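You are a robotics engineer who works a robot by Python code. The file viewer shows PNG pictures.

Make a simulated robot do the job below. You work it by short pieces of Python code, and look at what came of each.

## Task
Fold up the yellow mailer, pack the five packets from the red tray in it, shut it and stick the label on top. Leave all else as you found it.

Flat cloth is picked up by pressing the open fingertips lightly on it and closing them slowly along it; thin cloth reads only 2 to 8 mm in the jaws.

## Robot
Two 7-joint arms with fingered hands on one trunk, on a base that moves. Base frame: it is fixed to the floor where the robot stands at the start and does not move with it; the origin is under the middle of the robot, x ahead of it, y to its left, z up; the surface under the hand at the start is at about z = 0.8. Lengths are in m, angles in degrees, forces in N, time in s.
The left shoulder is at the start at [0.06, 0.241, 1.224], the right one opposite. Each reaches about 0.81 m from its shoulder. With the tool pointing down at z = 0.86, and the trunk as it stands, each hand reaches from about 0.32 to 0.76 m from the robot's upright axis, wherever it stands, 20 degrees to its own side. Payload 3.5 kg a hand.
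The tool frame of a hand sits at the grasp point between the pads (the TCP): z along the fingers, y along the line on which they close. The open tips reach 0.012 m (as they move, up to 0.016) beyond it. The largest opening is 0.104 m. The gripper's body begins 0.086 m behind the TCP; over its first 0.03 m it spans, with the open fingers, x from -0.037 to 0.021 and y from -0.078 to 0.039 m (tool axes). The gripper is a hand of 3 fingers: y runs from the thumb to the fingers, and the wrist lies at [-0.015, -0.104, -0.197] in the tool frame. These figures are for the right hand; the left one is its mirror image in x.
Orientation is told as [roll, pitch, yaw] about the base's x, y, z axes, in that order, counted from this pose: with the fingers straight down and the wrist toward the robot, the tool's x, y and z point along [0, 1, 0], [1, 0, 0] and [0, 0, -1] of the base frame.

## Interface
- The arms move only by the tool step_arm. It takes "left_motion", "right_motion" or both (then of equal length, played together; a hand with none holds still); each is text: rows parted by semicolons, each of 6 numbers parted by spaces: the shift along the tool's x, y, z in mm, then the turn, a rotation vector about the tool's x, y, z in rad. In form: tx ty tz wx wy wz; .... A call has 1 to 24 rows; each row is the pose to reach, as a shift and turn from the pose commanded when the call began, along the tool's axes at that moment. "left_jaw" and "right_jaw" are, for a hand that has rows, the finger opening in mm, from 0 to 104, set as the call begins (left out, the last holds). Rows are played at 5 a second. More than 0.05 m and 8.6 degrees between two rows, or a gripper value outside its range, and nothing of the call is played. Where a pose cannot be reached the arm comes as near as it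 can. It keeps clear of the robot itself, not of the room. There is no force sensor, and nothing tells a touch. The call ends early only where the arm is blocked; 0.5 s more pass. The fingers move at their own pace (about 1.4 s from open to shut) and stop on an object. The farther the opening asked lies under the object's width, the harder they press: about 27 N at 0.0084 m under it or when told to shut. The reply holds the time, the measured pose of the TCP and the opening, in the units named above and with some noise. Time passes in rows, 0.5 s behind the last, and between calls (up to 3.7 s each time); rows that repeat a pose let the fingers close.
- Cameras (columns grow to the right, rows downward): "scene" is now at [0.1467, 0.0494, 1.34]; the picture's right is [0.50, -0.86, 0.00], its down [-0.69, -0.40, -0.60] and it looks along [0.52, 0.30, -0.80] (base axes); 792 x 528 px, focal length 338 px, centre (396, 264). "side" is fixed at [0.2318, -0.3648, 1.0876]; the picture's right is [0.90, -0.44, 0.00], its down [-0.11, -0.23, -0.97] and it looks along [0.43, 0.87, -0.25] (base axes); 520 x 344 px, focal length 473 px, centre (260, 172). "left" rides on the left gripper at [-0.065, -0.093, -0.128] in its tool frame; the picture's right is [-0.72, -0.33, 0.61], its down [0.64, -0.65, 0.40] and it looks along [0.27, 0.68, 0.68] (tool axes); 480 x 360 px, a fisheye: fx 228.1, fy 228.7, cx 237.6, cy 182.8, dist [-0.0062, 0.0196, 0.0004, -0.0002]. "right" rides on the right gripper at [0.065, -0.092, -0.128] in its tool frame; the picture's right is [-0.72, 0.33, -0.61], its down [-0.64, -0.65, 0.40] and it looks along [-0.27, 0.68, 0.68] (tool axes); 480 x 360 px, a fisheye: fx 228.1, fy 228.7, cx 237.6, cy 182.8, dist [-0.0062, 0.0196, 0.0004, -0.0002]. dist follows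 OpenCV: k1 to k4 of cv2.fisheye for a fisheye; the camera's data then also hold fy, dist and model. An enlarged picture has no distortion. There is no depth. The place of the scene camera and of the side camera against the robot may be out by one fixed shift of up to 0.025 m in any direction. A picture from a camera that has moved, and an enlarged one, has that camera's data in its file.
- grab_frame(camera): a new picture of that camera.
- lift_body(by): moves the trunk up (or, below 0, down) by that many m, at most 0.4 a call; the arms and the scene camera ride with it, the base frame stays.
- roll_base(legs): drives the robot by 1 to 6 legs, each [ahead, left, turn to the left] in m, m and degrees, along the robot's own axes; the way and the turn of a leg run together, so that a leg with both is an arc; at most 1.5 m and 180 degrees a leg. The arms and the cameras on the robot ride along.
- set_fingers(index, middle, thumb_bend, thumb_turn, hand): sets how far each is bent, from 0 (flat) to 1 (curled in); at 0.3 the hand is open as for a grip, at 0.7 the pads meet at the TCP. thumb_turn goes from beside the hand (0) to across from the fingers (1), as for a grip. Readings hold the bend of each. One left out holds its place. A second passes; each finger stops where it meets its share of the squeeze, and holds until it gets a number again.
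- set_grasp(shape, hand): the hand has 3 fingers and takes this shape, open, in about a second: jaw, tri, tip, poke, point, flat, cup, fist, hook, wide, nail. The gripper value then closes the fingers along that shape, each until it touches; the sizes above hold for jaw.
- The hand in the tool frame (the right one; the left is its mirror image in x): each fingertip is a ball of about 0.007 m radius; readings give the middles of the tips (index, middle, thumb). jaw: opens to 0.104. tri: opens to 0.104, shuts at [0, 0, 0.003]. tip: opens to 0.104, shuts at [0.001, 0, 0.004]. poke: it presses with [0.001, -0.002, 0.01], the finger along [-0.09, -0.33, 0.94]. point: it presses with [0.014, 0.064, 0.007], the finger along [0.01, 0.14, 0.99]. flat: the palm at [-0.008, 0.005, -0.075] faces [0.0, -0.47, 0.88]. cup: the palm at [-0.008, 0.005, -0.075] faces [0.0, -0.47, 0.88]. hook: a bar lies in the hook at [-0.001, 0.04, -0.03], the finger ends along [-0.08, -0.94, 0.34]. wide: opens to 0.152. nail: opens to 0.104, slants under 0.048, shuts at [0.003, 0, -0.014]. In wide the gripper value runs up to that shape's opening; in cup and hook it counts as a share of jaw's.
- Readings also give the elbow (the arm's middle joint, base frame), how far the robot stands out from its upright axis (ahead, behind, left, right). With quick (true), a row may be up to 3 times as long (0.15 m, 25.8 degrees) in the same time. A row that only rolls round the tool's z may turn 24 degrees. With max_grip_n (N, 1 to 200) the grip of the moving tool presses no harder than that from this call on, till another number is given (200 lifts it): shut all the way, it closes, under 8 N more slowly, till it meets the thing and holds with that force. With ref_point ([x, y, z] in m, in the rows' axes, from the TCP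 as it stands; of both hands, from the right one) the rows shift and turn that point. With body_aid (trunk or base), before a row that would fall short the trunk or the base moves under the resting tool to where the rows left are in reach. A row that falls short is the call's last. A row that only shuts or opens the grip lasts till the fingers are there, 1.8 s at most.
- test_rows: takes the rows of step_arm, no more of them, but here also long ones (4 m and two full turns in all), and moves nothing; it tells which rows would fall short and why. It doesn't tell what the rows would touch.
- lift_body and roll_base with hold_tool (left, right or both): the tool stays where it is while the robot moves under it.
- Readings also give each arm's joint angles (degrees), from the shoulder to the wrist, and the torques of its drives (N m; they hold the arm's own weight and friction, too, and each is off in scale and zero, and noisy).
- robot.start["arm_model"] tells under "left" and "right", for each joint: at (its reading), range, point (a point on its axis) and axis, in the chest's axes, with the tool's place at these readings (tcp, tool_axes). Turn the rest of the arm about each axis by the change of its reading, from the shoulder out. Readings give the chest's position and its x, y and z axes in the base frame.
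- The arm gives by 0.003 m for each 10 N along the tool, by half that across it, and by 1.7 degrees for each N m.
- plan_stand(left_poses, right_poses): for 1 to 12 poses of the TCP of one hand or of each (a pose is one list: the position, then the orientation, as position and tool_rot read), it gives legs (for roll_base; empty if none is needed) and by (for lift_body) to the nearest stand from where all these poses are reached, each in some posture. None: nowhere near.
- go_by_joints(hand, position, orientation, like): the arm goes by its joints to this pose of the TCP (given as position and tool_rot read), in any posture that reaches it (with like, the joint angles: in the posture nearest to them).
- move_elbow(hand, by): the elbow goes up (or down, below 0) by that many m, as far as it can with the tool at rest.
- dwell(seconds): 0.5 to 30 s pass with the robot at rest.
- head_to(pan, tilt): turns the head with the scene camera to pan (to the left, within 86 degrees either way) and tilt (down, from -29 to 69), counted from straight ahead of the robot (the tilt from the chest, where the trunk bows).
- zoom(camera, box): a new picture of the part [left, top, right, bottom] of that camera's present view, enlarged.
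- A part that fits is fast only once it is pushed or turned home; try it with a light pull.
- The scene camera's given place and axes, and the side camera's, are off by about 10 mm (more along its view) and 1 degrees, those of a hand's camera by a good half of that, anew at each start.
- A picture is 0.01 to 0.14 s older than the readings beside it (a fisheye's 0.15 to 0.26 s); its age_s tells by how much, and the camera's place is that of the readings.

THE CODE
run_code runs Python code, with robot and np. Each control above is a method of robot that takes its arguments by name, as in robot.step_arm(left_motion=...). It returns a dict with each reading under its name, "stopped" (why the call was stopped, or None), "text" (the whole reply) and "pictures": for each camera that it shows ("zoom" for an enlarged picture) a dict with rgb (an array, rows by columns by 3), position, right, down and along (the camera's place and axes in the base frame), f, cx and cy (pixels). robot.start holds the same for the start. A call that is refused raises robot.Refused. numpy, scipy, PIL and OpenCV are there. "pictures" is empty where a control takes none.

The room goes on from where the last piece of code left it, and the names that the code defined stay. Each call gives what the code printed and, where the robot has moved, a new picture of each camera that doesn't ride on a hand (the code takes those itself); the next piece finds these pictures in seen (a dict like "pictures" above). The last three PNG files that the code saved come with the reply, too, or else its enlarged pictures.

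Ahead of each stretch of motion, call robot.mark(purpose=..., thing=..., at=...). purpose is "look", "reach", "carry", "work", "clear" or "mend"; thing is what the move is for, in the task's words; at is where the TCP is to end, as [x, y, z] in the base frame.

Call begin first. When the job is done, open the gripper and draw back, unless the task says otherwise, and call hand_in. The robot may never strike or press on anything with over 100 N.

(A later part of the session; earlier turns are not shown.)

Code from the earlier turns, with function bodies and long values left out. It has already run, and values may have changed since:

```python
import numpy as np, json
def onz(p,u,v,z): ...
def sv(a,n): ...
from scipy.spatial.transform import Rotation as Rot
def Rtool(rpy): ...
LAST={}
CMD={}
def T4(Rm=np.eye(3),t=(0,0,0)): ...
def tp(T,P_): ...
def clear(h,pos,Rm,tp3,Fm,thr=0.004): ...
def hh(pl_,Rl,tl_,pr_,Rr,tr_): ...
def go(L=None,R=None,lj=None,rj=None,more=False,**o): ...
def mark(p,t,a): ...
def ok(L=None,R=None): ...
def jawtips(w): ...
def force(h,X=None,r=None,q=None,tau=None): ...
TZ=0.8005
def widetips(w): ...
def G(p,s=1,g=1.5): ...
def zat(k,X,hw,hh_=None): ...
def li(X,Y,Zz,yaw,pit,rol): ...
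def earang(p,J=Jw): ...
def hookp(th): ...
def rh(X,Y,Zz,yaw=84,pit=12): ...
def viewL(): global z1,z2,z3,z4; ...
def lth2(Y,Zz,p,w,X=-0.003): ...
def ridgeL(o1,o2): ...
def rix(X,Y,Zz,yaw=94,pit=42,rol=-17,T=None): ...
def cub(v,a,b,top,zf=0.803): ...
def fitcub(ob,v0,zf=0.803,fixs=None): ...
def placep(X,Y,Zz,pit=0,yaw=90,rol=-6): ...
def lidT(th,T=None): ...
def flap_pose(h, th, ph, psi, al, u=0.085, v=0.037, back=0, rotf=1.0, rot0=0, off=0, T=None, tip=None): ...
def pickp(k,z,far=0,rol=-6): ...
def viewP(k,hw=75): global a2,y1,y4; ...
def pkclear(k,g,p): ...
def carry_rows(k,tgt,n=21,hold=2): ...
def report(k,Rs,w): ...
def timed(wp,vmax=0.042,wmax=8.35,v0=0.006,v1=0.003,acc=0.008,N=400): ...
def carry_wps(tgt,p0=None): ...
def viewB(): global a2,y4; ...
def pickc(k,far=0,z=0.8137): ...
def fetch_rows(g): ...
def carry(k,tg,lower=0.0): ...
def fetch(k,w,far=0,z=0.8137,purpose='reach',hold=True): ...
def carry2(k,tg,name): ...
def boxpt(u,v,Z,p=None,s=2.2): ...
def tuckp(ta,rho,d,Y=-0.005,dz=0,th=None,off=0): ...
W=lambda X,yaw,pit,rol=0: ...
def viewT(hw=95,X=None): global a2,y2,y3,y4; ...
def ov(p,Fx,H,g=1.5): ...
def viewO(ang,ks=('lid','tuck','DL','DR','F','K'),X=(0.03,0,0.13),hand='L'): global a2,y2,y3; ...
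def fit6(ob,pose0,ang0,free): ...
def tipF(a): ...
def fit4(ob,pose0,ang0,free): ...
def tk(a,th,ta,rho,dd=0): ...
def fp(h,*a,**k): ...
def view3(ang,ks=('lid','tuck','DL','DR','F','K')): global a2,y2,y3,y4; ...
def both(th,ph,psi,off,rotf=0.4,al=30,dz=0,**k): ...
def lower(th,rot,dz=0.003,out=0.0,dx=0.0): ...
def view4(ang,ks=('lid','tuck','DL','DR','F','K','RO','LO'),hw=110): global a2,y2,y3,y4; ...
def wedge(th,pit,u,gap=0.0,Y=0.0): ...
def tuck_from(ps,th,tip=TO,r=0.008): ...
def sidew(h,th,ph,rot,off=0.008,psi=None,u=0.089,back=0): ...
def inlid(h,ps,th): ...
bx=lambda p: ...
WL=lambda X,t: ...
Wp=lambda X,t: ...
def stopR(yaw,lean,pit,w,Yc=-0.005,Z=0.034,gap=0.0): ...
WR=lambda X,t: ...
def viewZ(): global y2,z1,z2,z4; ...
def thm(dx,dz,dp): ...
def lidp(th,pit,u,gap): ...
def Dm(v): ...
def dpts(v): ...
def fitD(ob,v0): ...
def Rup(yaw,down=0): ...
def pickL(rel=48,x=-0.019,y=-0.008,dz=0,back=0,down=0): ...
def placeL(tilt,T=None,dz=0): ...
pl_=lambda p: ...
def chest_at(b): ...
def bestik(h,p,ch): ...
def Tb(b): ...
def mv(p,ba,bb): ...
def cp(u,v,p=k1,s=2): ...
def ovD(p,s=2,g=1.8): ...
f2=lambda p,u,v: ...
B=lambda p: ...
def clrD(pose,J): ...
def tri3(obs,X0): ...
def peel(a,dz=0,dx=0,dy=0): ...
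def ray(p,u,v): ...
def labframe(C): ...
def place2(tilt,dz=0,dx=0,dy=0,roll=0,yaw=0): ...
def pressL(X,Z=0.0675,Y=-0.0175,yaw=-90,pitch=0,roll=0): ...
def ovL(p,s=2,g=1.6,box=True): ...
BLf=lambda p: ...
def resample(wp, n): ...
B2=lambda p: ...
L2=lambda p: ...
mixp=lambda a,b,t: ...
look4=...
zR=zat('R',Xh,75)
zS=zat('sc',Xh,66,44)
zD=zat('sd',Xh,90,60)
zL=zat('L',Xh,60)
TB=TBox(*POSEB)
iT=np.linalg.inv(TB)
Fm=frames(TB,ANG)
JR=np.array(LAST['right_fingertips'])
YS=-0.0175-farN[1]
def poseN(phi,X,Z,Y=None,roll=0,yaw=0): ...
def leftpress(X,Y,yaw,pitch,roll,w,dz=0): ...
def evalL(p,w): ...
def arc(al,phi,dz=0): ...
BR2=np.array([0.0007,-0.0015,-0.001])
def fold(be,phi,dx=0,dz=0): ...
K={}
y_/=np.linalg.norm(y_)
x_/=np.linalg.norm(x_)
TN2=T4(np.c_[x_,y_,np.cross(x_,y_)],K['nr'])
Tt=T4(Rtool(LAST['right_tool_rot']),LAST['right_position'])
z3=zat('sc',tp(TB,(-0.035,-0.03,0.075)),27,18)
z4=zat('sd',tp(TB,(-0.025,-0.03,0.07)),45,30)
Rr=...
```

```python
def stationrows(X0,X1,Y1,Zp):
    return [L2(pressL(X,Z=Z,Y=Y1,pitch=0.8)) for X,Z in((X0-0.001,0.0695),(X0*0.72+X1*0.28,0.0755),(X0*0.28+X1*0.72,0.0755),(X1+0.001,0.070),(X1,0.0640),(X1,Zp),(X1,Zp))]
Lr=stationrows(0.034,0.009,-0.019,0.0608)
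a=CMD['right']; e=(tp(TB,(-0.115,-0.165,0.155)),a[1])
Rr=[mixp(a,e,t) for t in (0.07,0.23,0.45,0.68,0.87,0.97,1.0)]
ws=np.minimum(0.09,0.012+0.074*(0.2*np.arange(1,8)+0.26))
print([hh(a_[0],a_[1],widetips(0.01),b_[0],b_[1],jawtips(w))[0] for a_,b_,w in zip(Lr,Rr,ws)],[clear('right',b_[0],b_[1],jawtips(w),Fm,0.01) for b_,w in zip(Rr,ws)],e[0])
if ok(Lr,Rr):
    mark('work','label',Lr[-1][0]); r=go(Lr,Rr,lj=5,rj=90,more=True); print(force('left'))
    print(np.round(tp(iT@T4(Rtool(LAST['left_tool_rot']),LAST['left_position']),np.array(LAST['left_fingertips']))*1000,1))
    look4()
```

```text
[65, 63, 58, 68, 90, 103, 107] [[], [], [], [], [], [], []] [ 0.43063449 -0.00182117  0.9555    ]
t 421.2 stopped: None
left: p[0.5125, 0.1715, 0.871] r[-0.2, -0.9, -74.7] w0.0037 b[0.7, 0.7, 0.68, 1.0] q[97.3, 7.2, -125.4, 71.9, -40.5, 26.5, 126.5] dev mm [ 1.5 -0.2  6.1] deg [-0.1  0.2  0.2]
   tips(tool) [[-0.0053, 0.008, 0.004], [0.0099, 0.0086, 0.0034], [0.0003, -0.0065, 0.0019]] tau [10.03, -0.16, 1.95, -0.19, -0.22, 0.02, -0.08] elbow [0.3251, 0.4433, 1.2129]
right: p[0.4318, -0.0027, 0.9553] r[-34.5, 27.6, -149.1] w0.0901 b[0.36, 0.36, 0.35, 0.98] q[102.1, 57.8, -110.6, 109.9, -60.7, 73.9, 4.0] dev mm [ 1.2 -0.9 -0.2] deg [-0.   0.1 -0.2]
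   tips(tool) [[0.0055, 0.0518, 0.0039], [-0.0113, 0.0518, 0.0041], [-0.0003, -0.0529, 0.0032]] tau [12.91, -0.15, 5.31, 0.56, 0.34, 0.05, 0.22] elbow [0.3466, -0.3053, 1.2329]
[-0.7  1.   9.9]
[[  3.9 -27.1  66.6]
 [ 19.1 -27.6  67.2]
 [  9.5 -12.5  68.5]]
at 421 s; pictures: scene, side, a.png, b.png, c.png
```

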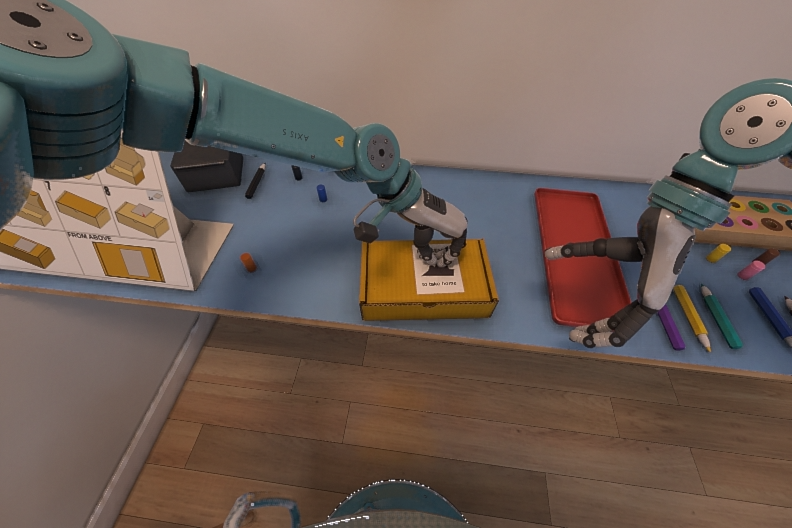

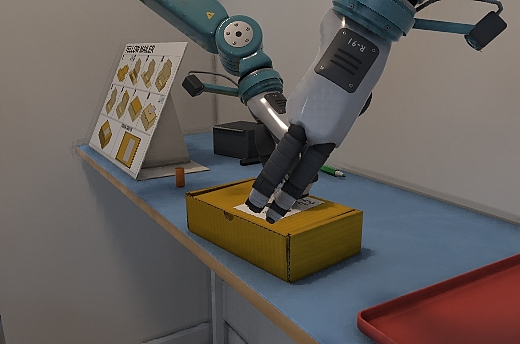

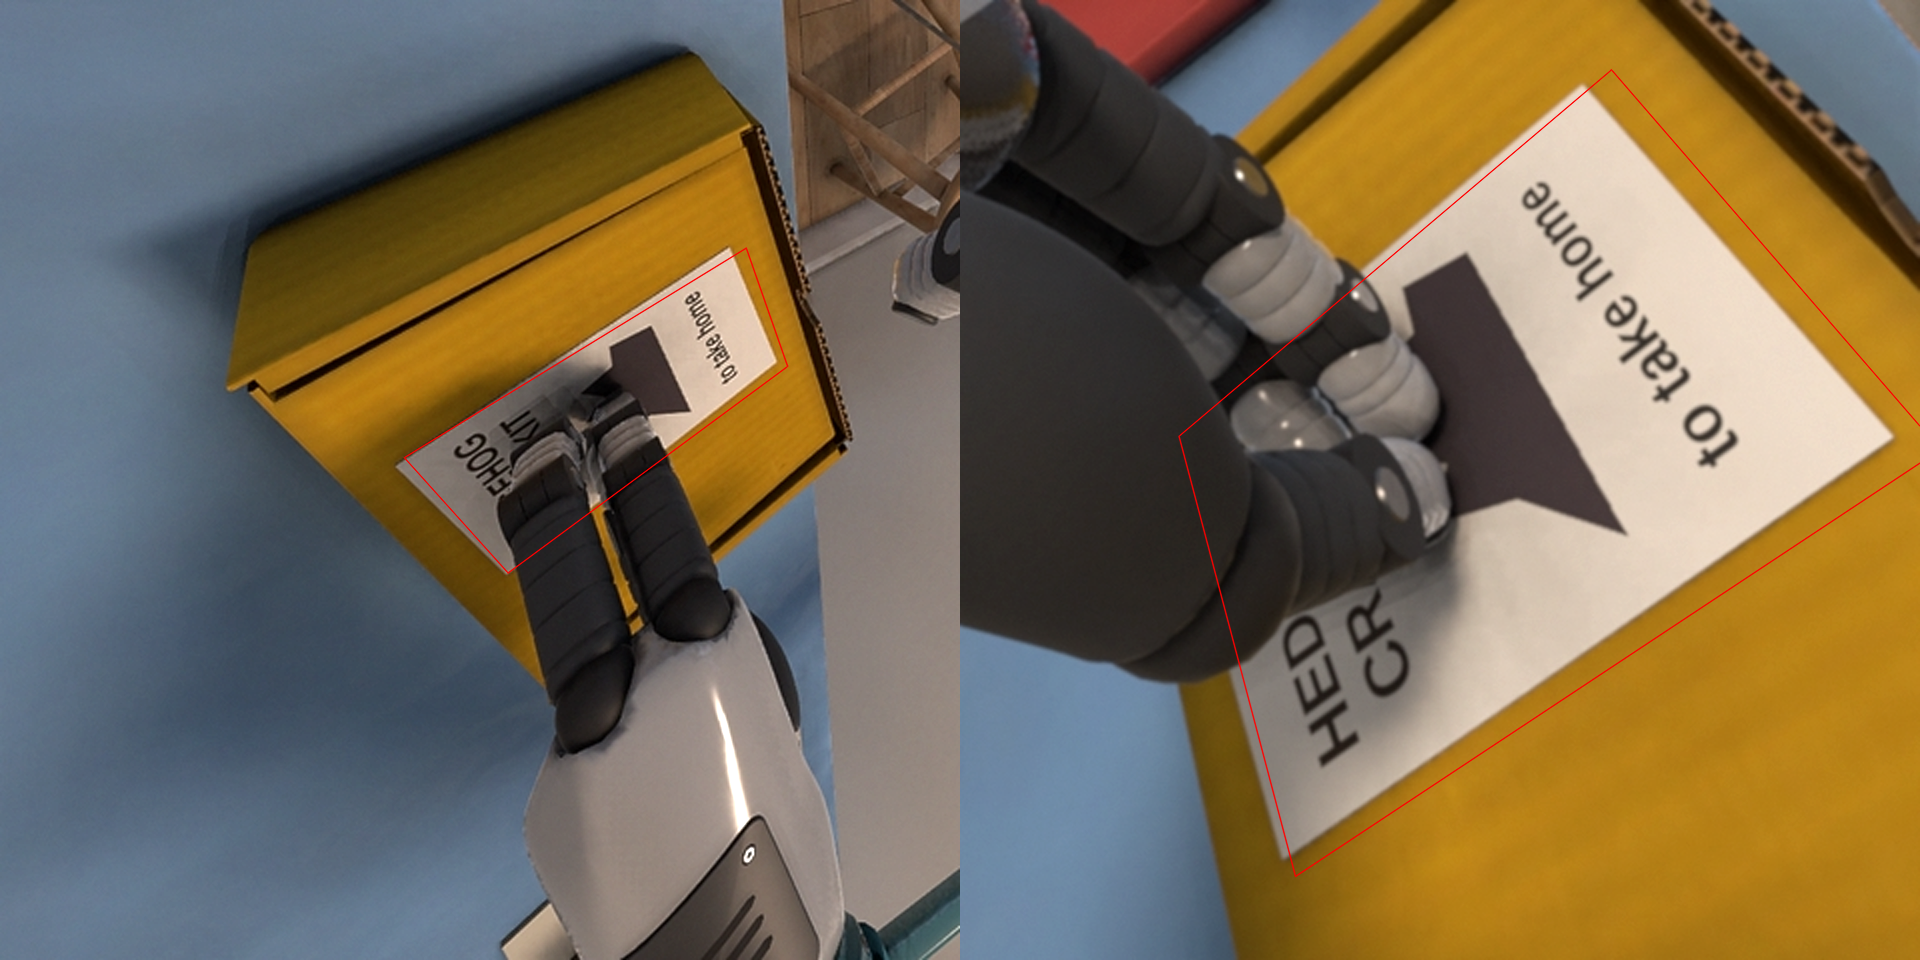

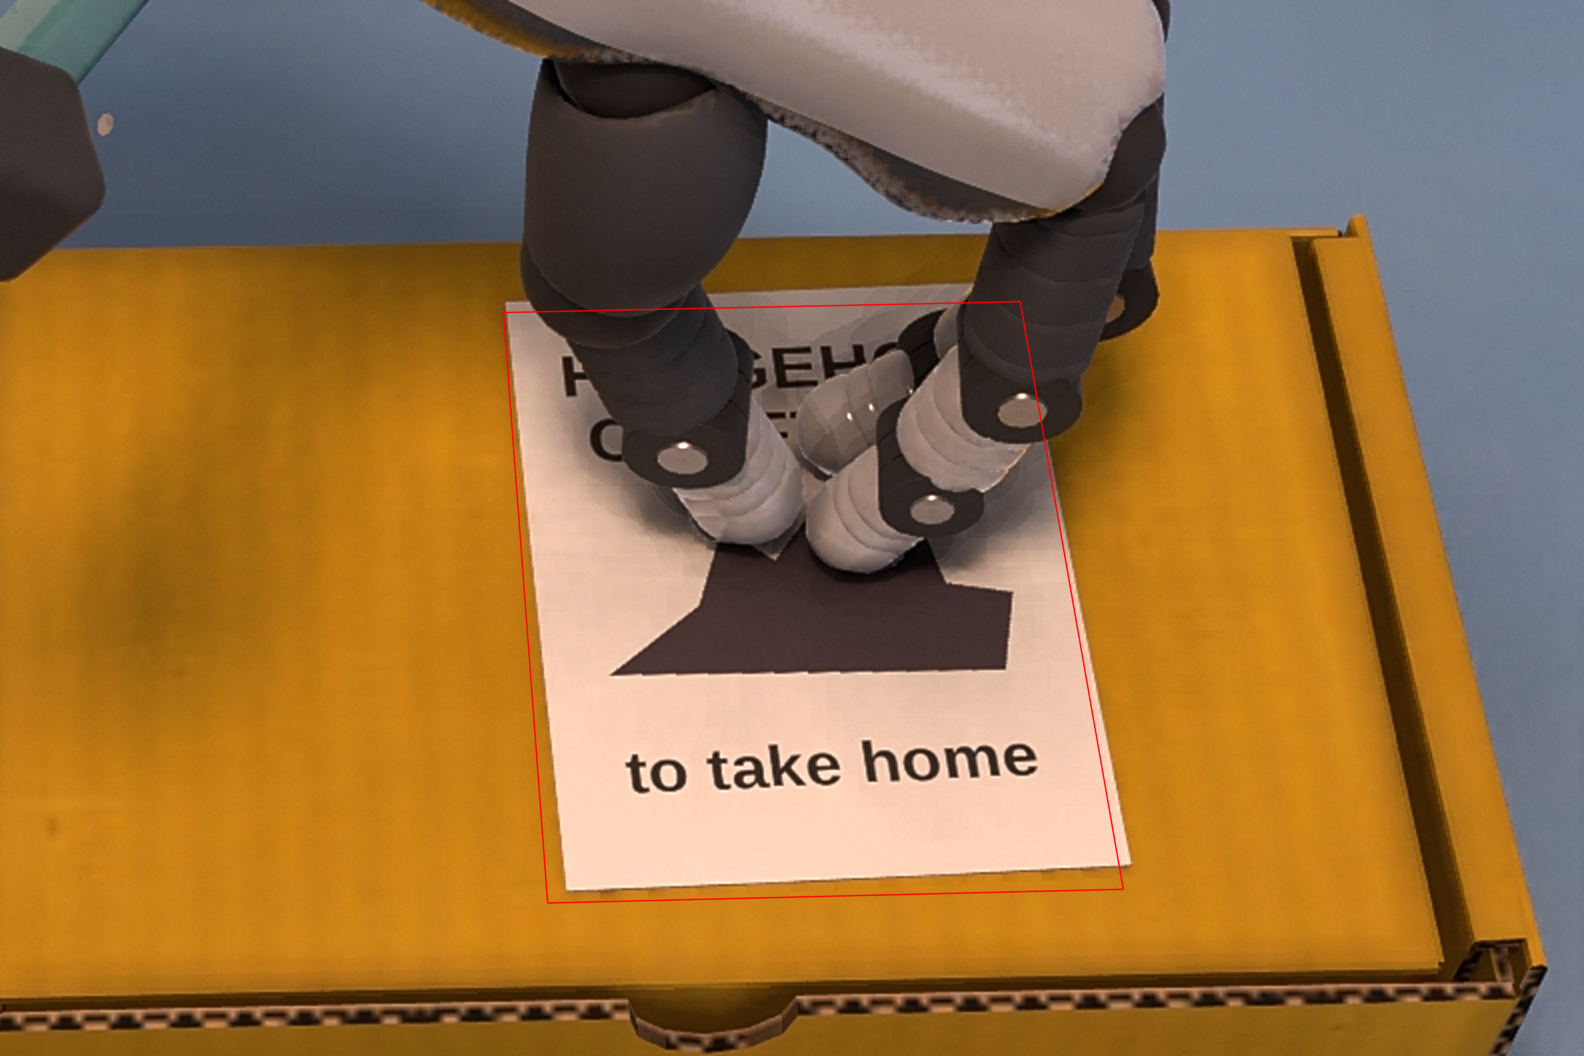

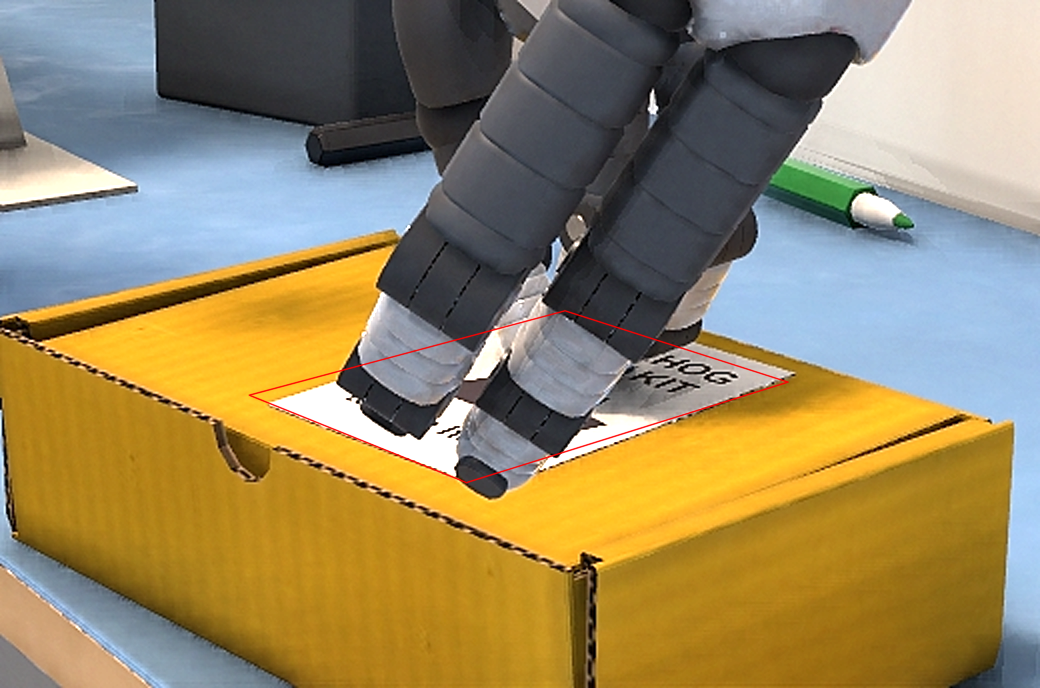

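```python
def ltips(): return np.round(tp(iT@T4(Rtool(LAST['left_tool_rot']),LAST['left_position']),np.array(LAST['left_fingertips']))*1000,1).tolist()
def spread(X,Y,Zp):
    Lr=[L2(pressL(X,Z=Zp-0.0005,Y=Y,pitch=1.0))]*3
    r=go(Lr,None,lj=44); print(force('left'),ltips()); return r
mark('work','label',CMD['left'][0]); r=spread(0.009,-0.019,0.0608)
if not r['stopped'] and LAST['left_gripper_width']>0.035:
    Lr=stationrows(0.009,-0.014,-0.0195,0.0598)
    if ok(Lr,None):
        mark('work','label',Lr[-1][0]); r=go(Lr,None,lj=6); print(force('left'),ltips())
        if not r['stopped']: r=spread(-0.014,-0.0195,0.0598)
look4()
```

```text
t 422.3 stopped: None
left: p[0.512, 0.172, 0.8721] r[0.1, -1.3, -74.7] w0.0549 b[0.58, 0.46, 0.47, 1.0] q[97.3, 7.4, -125.3, 72.2, -40.5, 26.1, 126.5] dev mm [1.  0.2 7.7] deg [-0.3 -0.2  0.2]
right: p[0.4318, -0.0026, 0.9556] r[-34.5, 27.6, -149.0] w0.0901 b[0.36, 0.36, 0.35, 0.98] q[102.2, 57.8, -110.5, 110.0, -60.8, 73.9, 4.1] dev mm [ 1.2 -0.8  0.1] deg [-0.   0.1 -0.1]
[-0.8  2.  10.6] [[3.6, -42.5, 69.4], [20.6, -56.0, 67.4], [8.7, 17.9, 68.7]]
t 424.2 stopped: None
left: p[0.4902, 0.1633, 0.8685] r[0.2, -1.3, -74.7] w0.0057 b[0.71, 0.71, 0.73, 1.0] q[99.9, 7.4, -128.7, 79.0, -41.2, 20.4, 130.2] dev mm [ 1.3 -2.   4.6] deg [-0.4 -0.3  0.2]
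right: p[0.4321, -0.0026, 0.9556] r[-34.5, 27.5, -149.0] w0.0901 b[0.36, 0.36, 0.35, 0.98] q[102.2, 57.8, -110.5, 109.9, -60.7, 73.9, 4.1] dev mm [ 1.5 -0.8  0.1] deg [-0.1  0.2 -0.1]
[ 0.7 -0.8  8.8] [[-20.7, -27.2, 65.0], [-3.7, -28.1, 66.3], [-14.8, -17.5, 66.6]]
t 425.3 stopped: None
left: p[0.4901, 0.1647, 0.8699] r[0.2, -0.8, -74.5] w0.0581 b[0.47, 0.52, 0.46, 1.0] q[100.4, 7.1, -129.3, 79.1, -41.2, 20.4, 130.8] dev mm [ 1.2 -0.6  6.5] deg [ 0.2 -0.1  0.4]
right: p[0.431, -0.0006, 0.9563] r[-34.4, 27.6, -149.0] w0.0901 b[0.36, 0.36, 0.35, 0.98] q[102.2, 57.8, -110.5, 110.0, -60.7, 73.9, 4.1] dev mm [0.4 1.2 0.8] deg [-0.1  0.1 -0.1]
[-1.5  1.4 12.7] [[-20.7, -56.8, 66.6], [-3.5, -51.0, 67.0], [-15.6, 14.3, 66.9]]
at 425 s; pictures: scene, side, a.png, b.png, c.png
```

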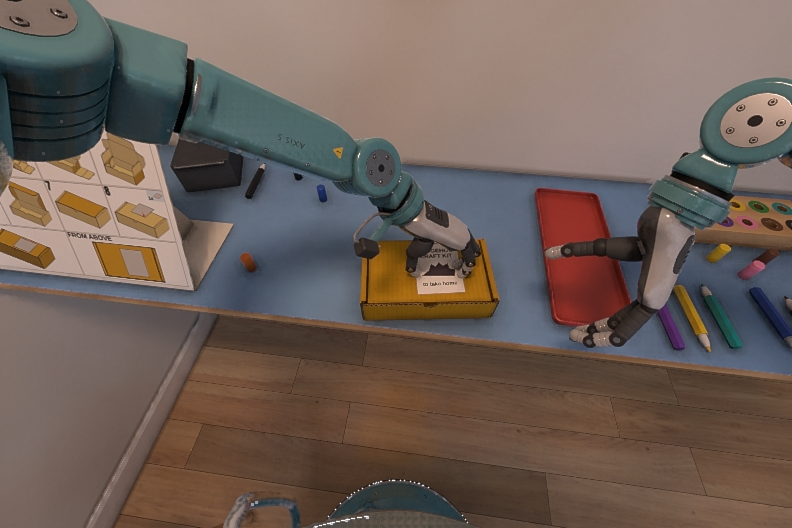

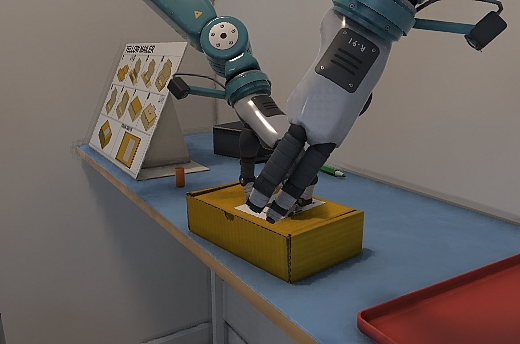

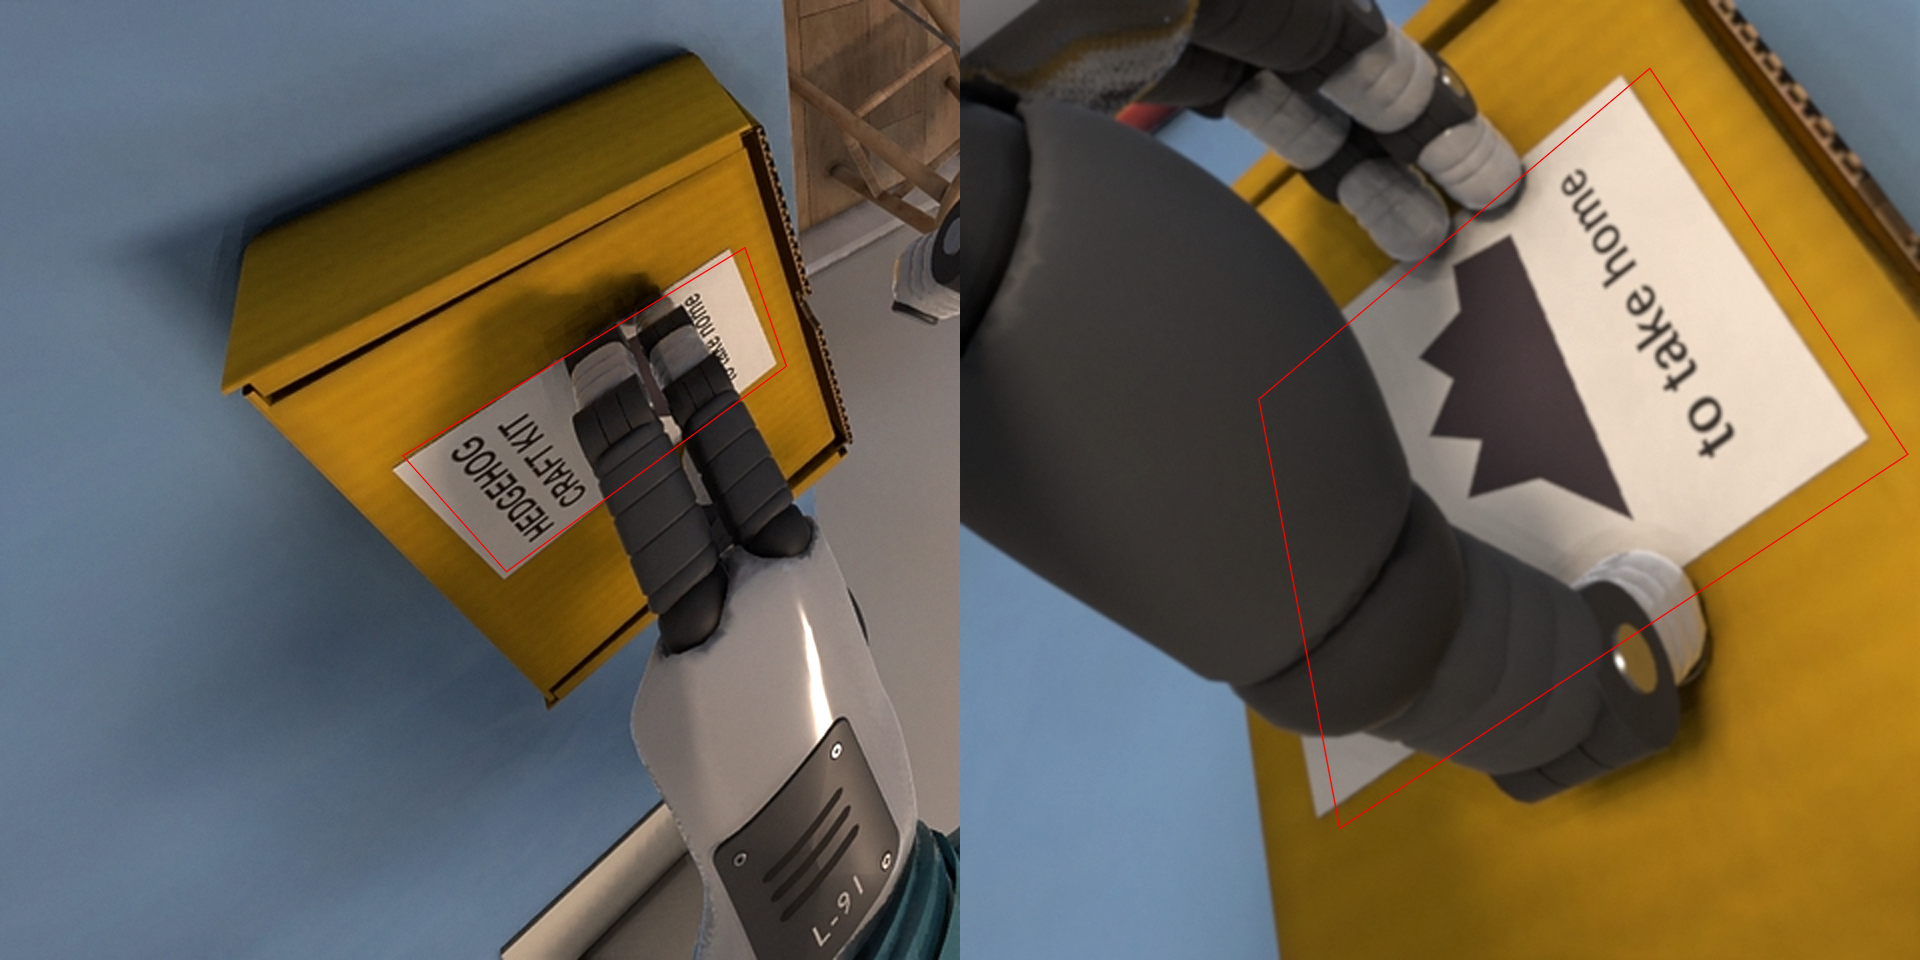

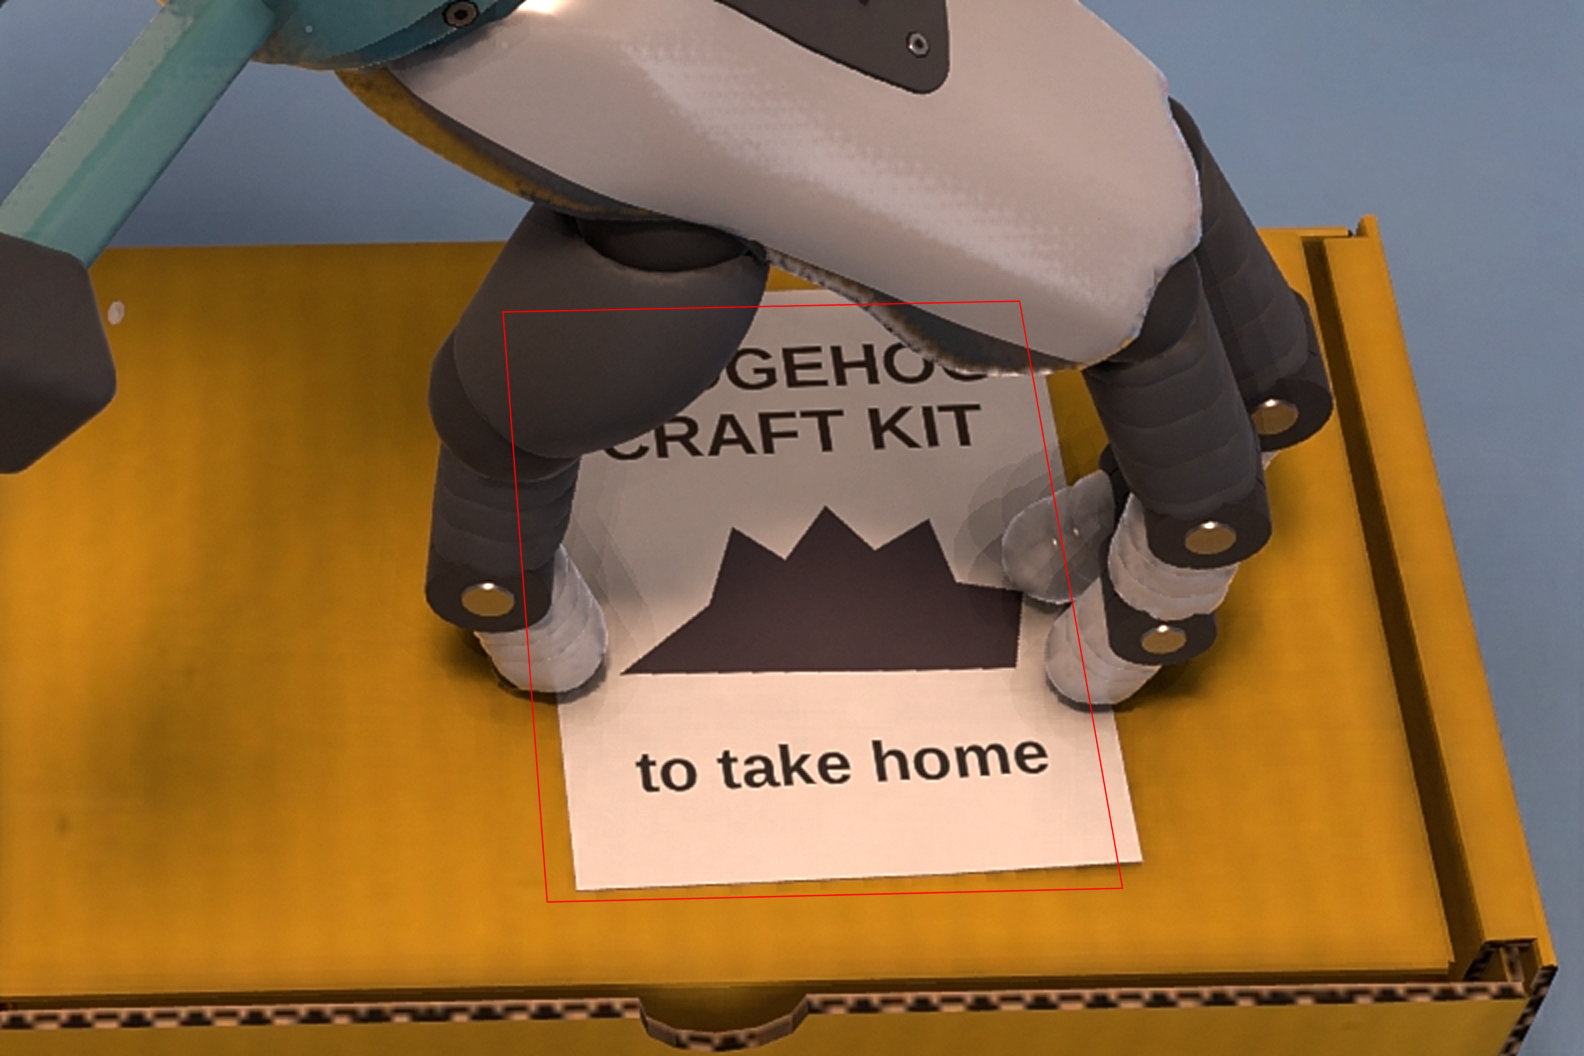

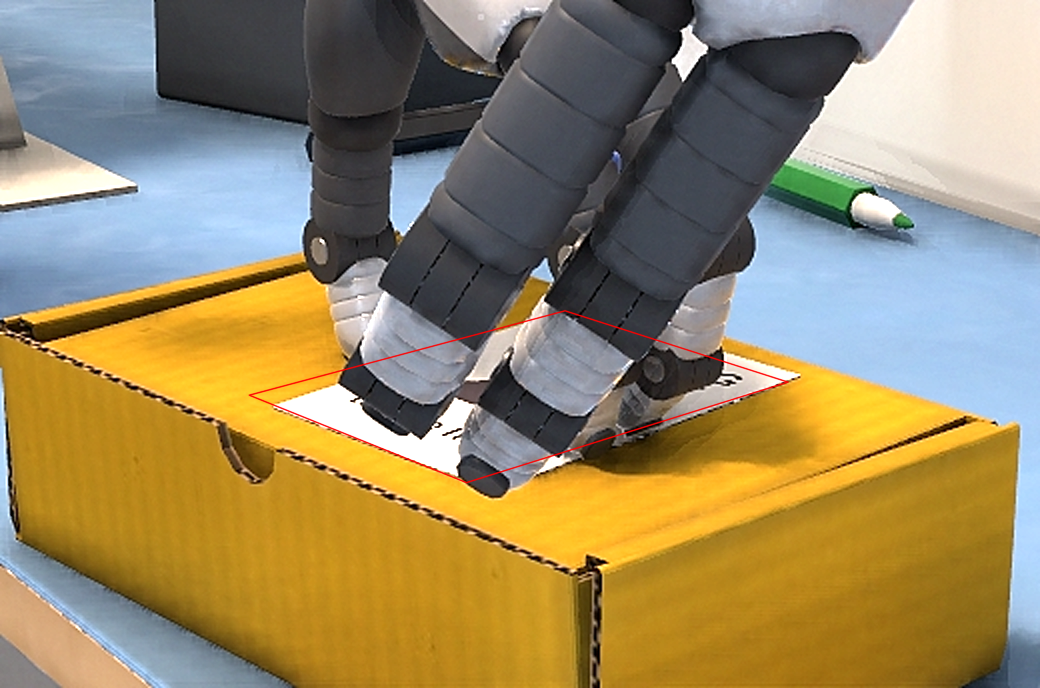

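```python
Lr=stationrows(-0.014,-0.0355,-0.0215,0.0592)
if ok(Lr,None):
    mark('work','label',Lr[-1][0]); r=go(Lr,None,lj=6); print(force('left'),ltips())
    if not r['stopped']:
        Lr=[L2(pressL(-0.0355,Z=0.0588,Y=-0.0215,pitch=1.0))]*3; r=go(Lr,None,lj=38); print(force('left'),ltips())
look4()
```

```text
t 427.2 stopped: None
left: p[0.4695, 0.1572, 0.8688] r[0.1, -1.0, -75.1] w0.0067 b[0.71, 0.71, 0.73, 1.0] q[102.7, 6.4, -132.2, 84.6, -41.3, 15.6, 133.3] dev mm [ 0.8 -0.5  5.5] deg [-0.2 -0.1 -0.2]
right: p[0.4311, -0.0005, 0.9561] r[-34.4, 27.6, -149.0] w0.0901 b[0.36, 0.36, 0.35, 0.98] q[102.2, 57.8, -110.5, 109.9, -60.7, 73.9, 4.1] dev mm [0.5 1.3 0.6] deg [-0.1  0.1 -0.1]
[-1.   1.   8.5] [[-41.9, -29.0, 66.1], [-25.5, -29.6, 66.2], [-34.5, -20.5, 68.5]]
t 428.3 stopped: None
left: p[0.4694, 0.1579, 0.8685] r[0.2, -0.9, -75.0] w0.0471 b[0.51, 0.54, 0.5, 1.0] q[102.9, 6.4, -132.2, 84.7, -41.2, 15.5, 133.4] dev mm [0.7 0.2 5.6] deg [ 0.1 -0.2 -0.1]
right: p[0.4311, -0.0004, 0.9561] r[-34.4, 27.6, -149.0] w0.0901 b[0.36, 0.36, 0.35, 0.98] q[102.2, 57.8, -110.5, 110.0, -60.7, 73.9, 4.1] dev mm [0.5 1.4 0.6] deg [-0.1  0.1 -0.1]
[-0.4  0.5  9.7] [[-42.2, -52.9, 64.4], [-24.3, -49.5, 65.6], [-35.5, 9.9, 65.3]]
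at 429 s; pictures: scene, side, a.png, b.png, c.png
```

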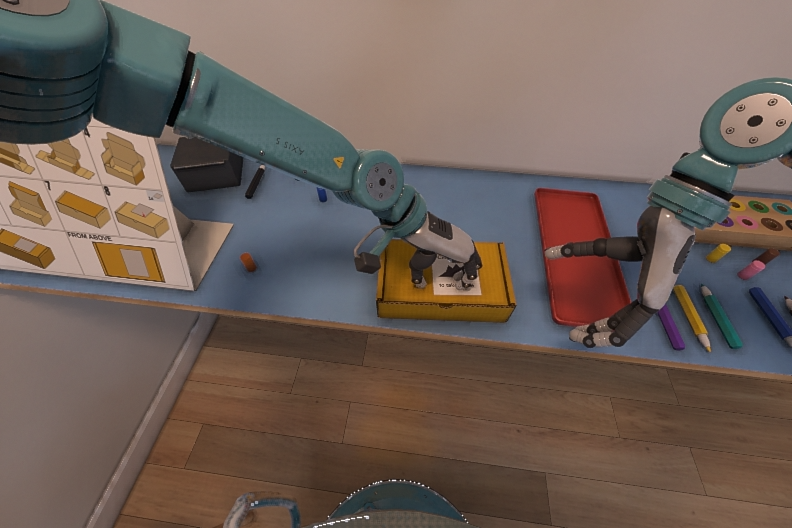

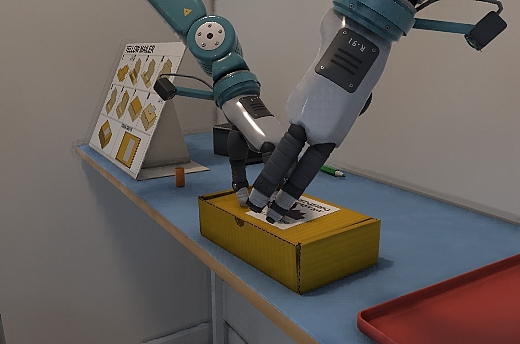

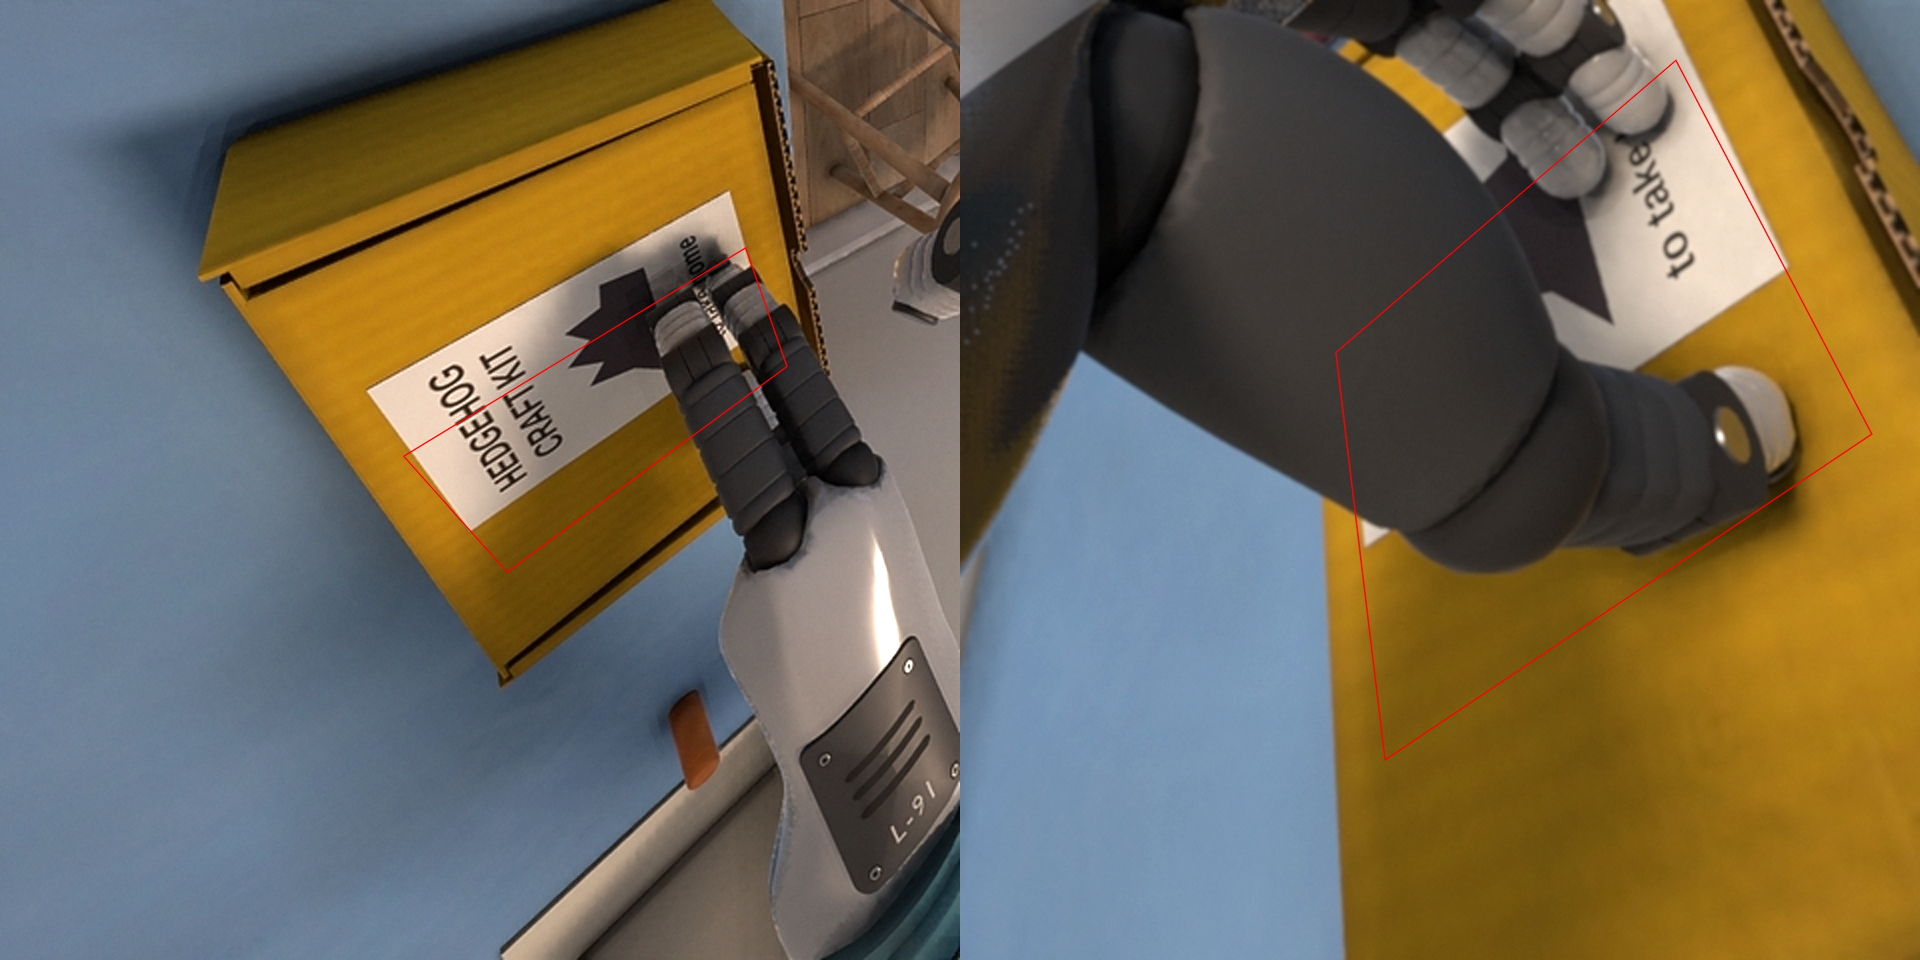

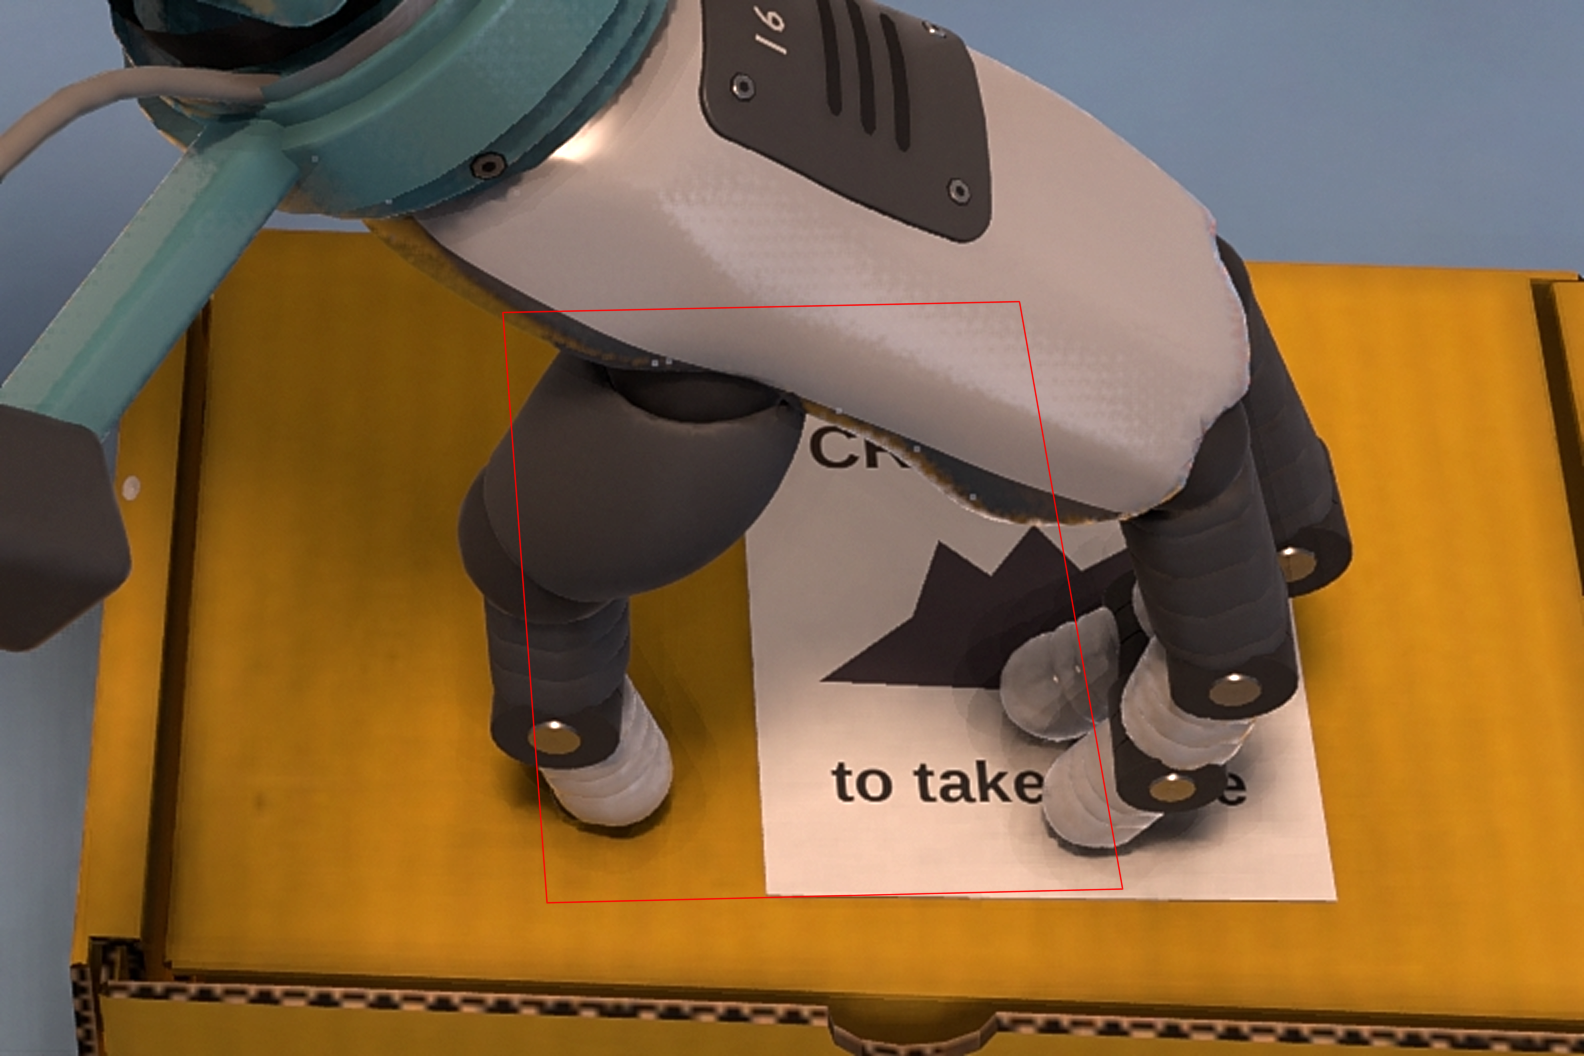

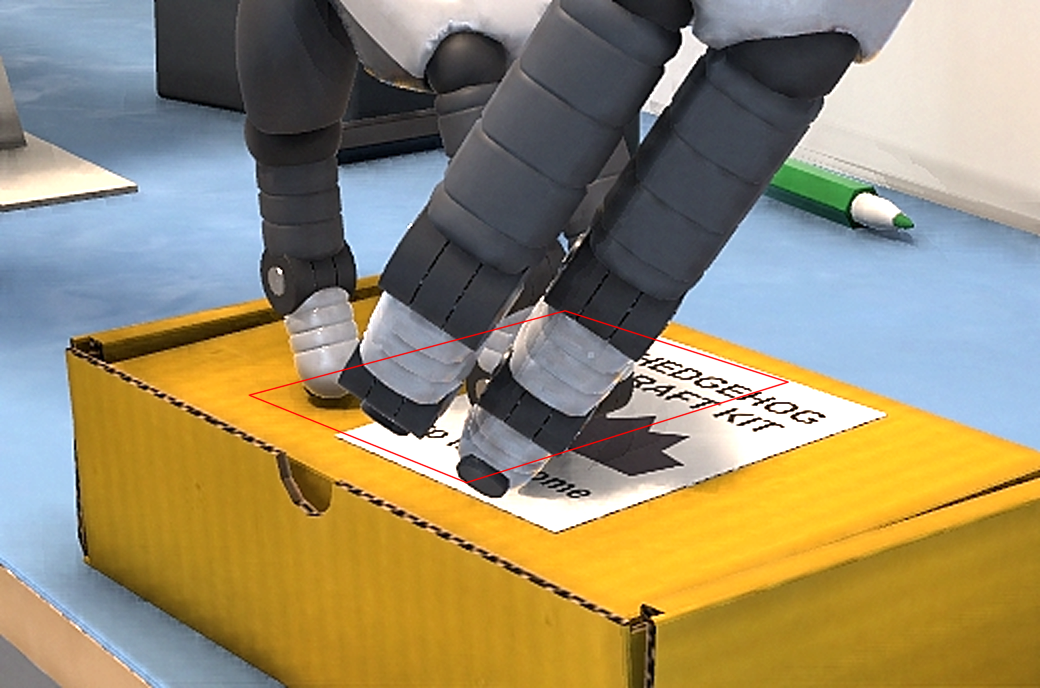

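```python
nl=onz(*f2(zS,767,894),TZ+0.0575); nr=onz(*f2(zS,1337,901),TZ+0.0575); print(np.round(tp(iT,nl)*1000,1),np.round(tp(iT,nr)*1000,1))
mid=tp(iT,(nl+nr)/2); dyaw=np.degrees(np.arctan2(-(tp(iT,nl)-tp(iT,nr))[0],(tp(iT,nl)-tp(iT,nr))[1])); print(mid,dyaw)
Xd=mid[0]+0.0145; Yd=mid[1]-0.0005
def dabrow(X,Y,Z,pi): return L2(pressL(X,Z=Z,Y=Y,pitch=pi,yaw=-90+dyaw*0.0))
Lr=[dabrow(-0.0355,-0.0215,0.068,1.0),dabrow(-0.0355,-0.0215*0.75+Yd*0.25,0.075,1.5),dabrow(Xd,-0.0215*0.25+Yd*0.75,0.076,2.2),dabrow(Xd,Yd,0.070,2.5),dabrow(Xd,Yd,0.063,2.5),dabrow(Xd,Yd,0.0578,2.5),dabrow(Xd,Yd,0.0578,2.5)]
if ok(Lr,None):
    mark('work','label',Lr[-1][0]); r=go(Lr,None); print(force('left'),ltips())
look4()
```

```text
[-50.3  -9.   57.5] [-53.5 -84.6  57.5]
[-0.05188451 -0.04682366  0.0575    ] -2.4283564939823714
t 430.8 stopped: None
left: p[0.473, 0.1317, 0.8713] r[0.0, -2.2, -75.0] w0.0394 b[0.55, 0.55, 0.54, 1.0] q[101.8, 3.1, -131.2, 81.7, -39.8, 15.5, 133.7] dev mm [-0.6 -0.7  9.4] deg [ 0.3  0.1 -0.1]
right: p[0.4308, -0.0005, 0.9561] r[-34.4, 27.6, -149.0] w0.0901 b[0.36, 0.36, 0.35, 0.98] q[102.1, 57.8, -110.5, 109.9, -60.7, 73.9, 4.1] dev mm [0.2 1.3 0.6] deg [-0.1  0.1 -0.1]
[-2.   3.1 14.5] [[-45.1, -73.6, 67.7], [-28.3, -74.0, 68.3], [-40.3, -19.3, 66.1]]
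at 431 s; pictures: scene, side, a.png, b.png, c.png
```

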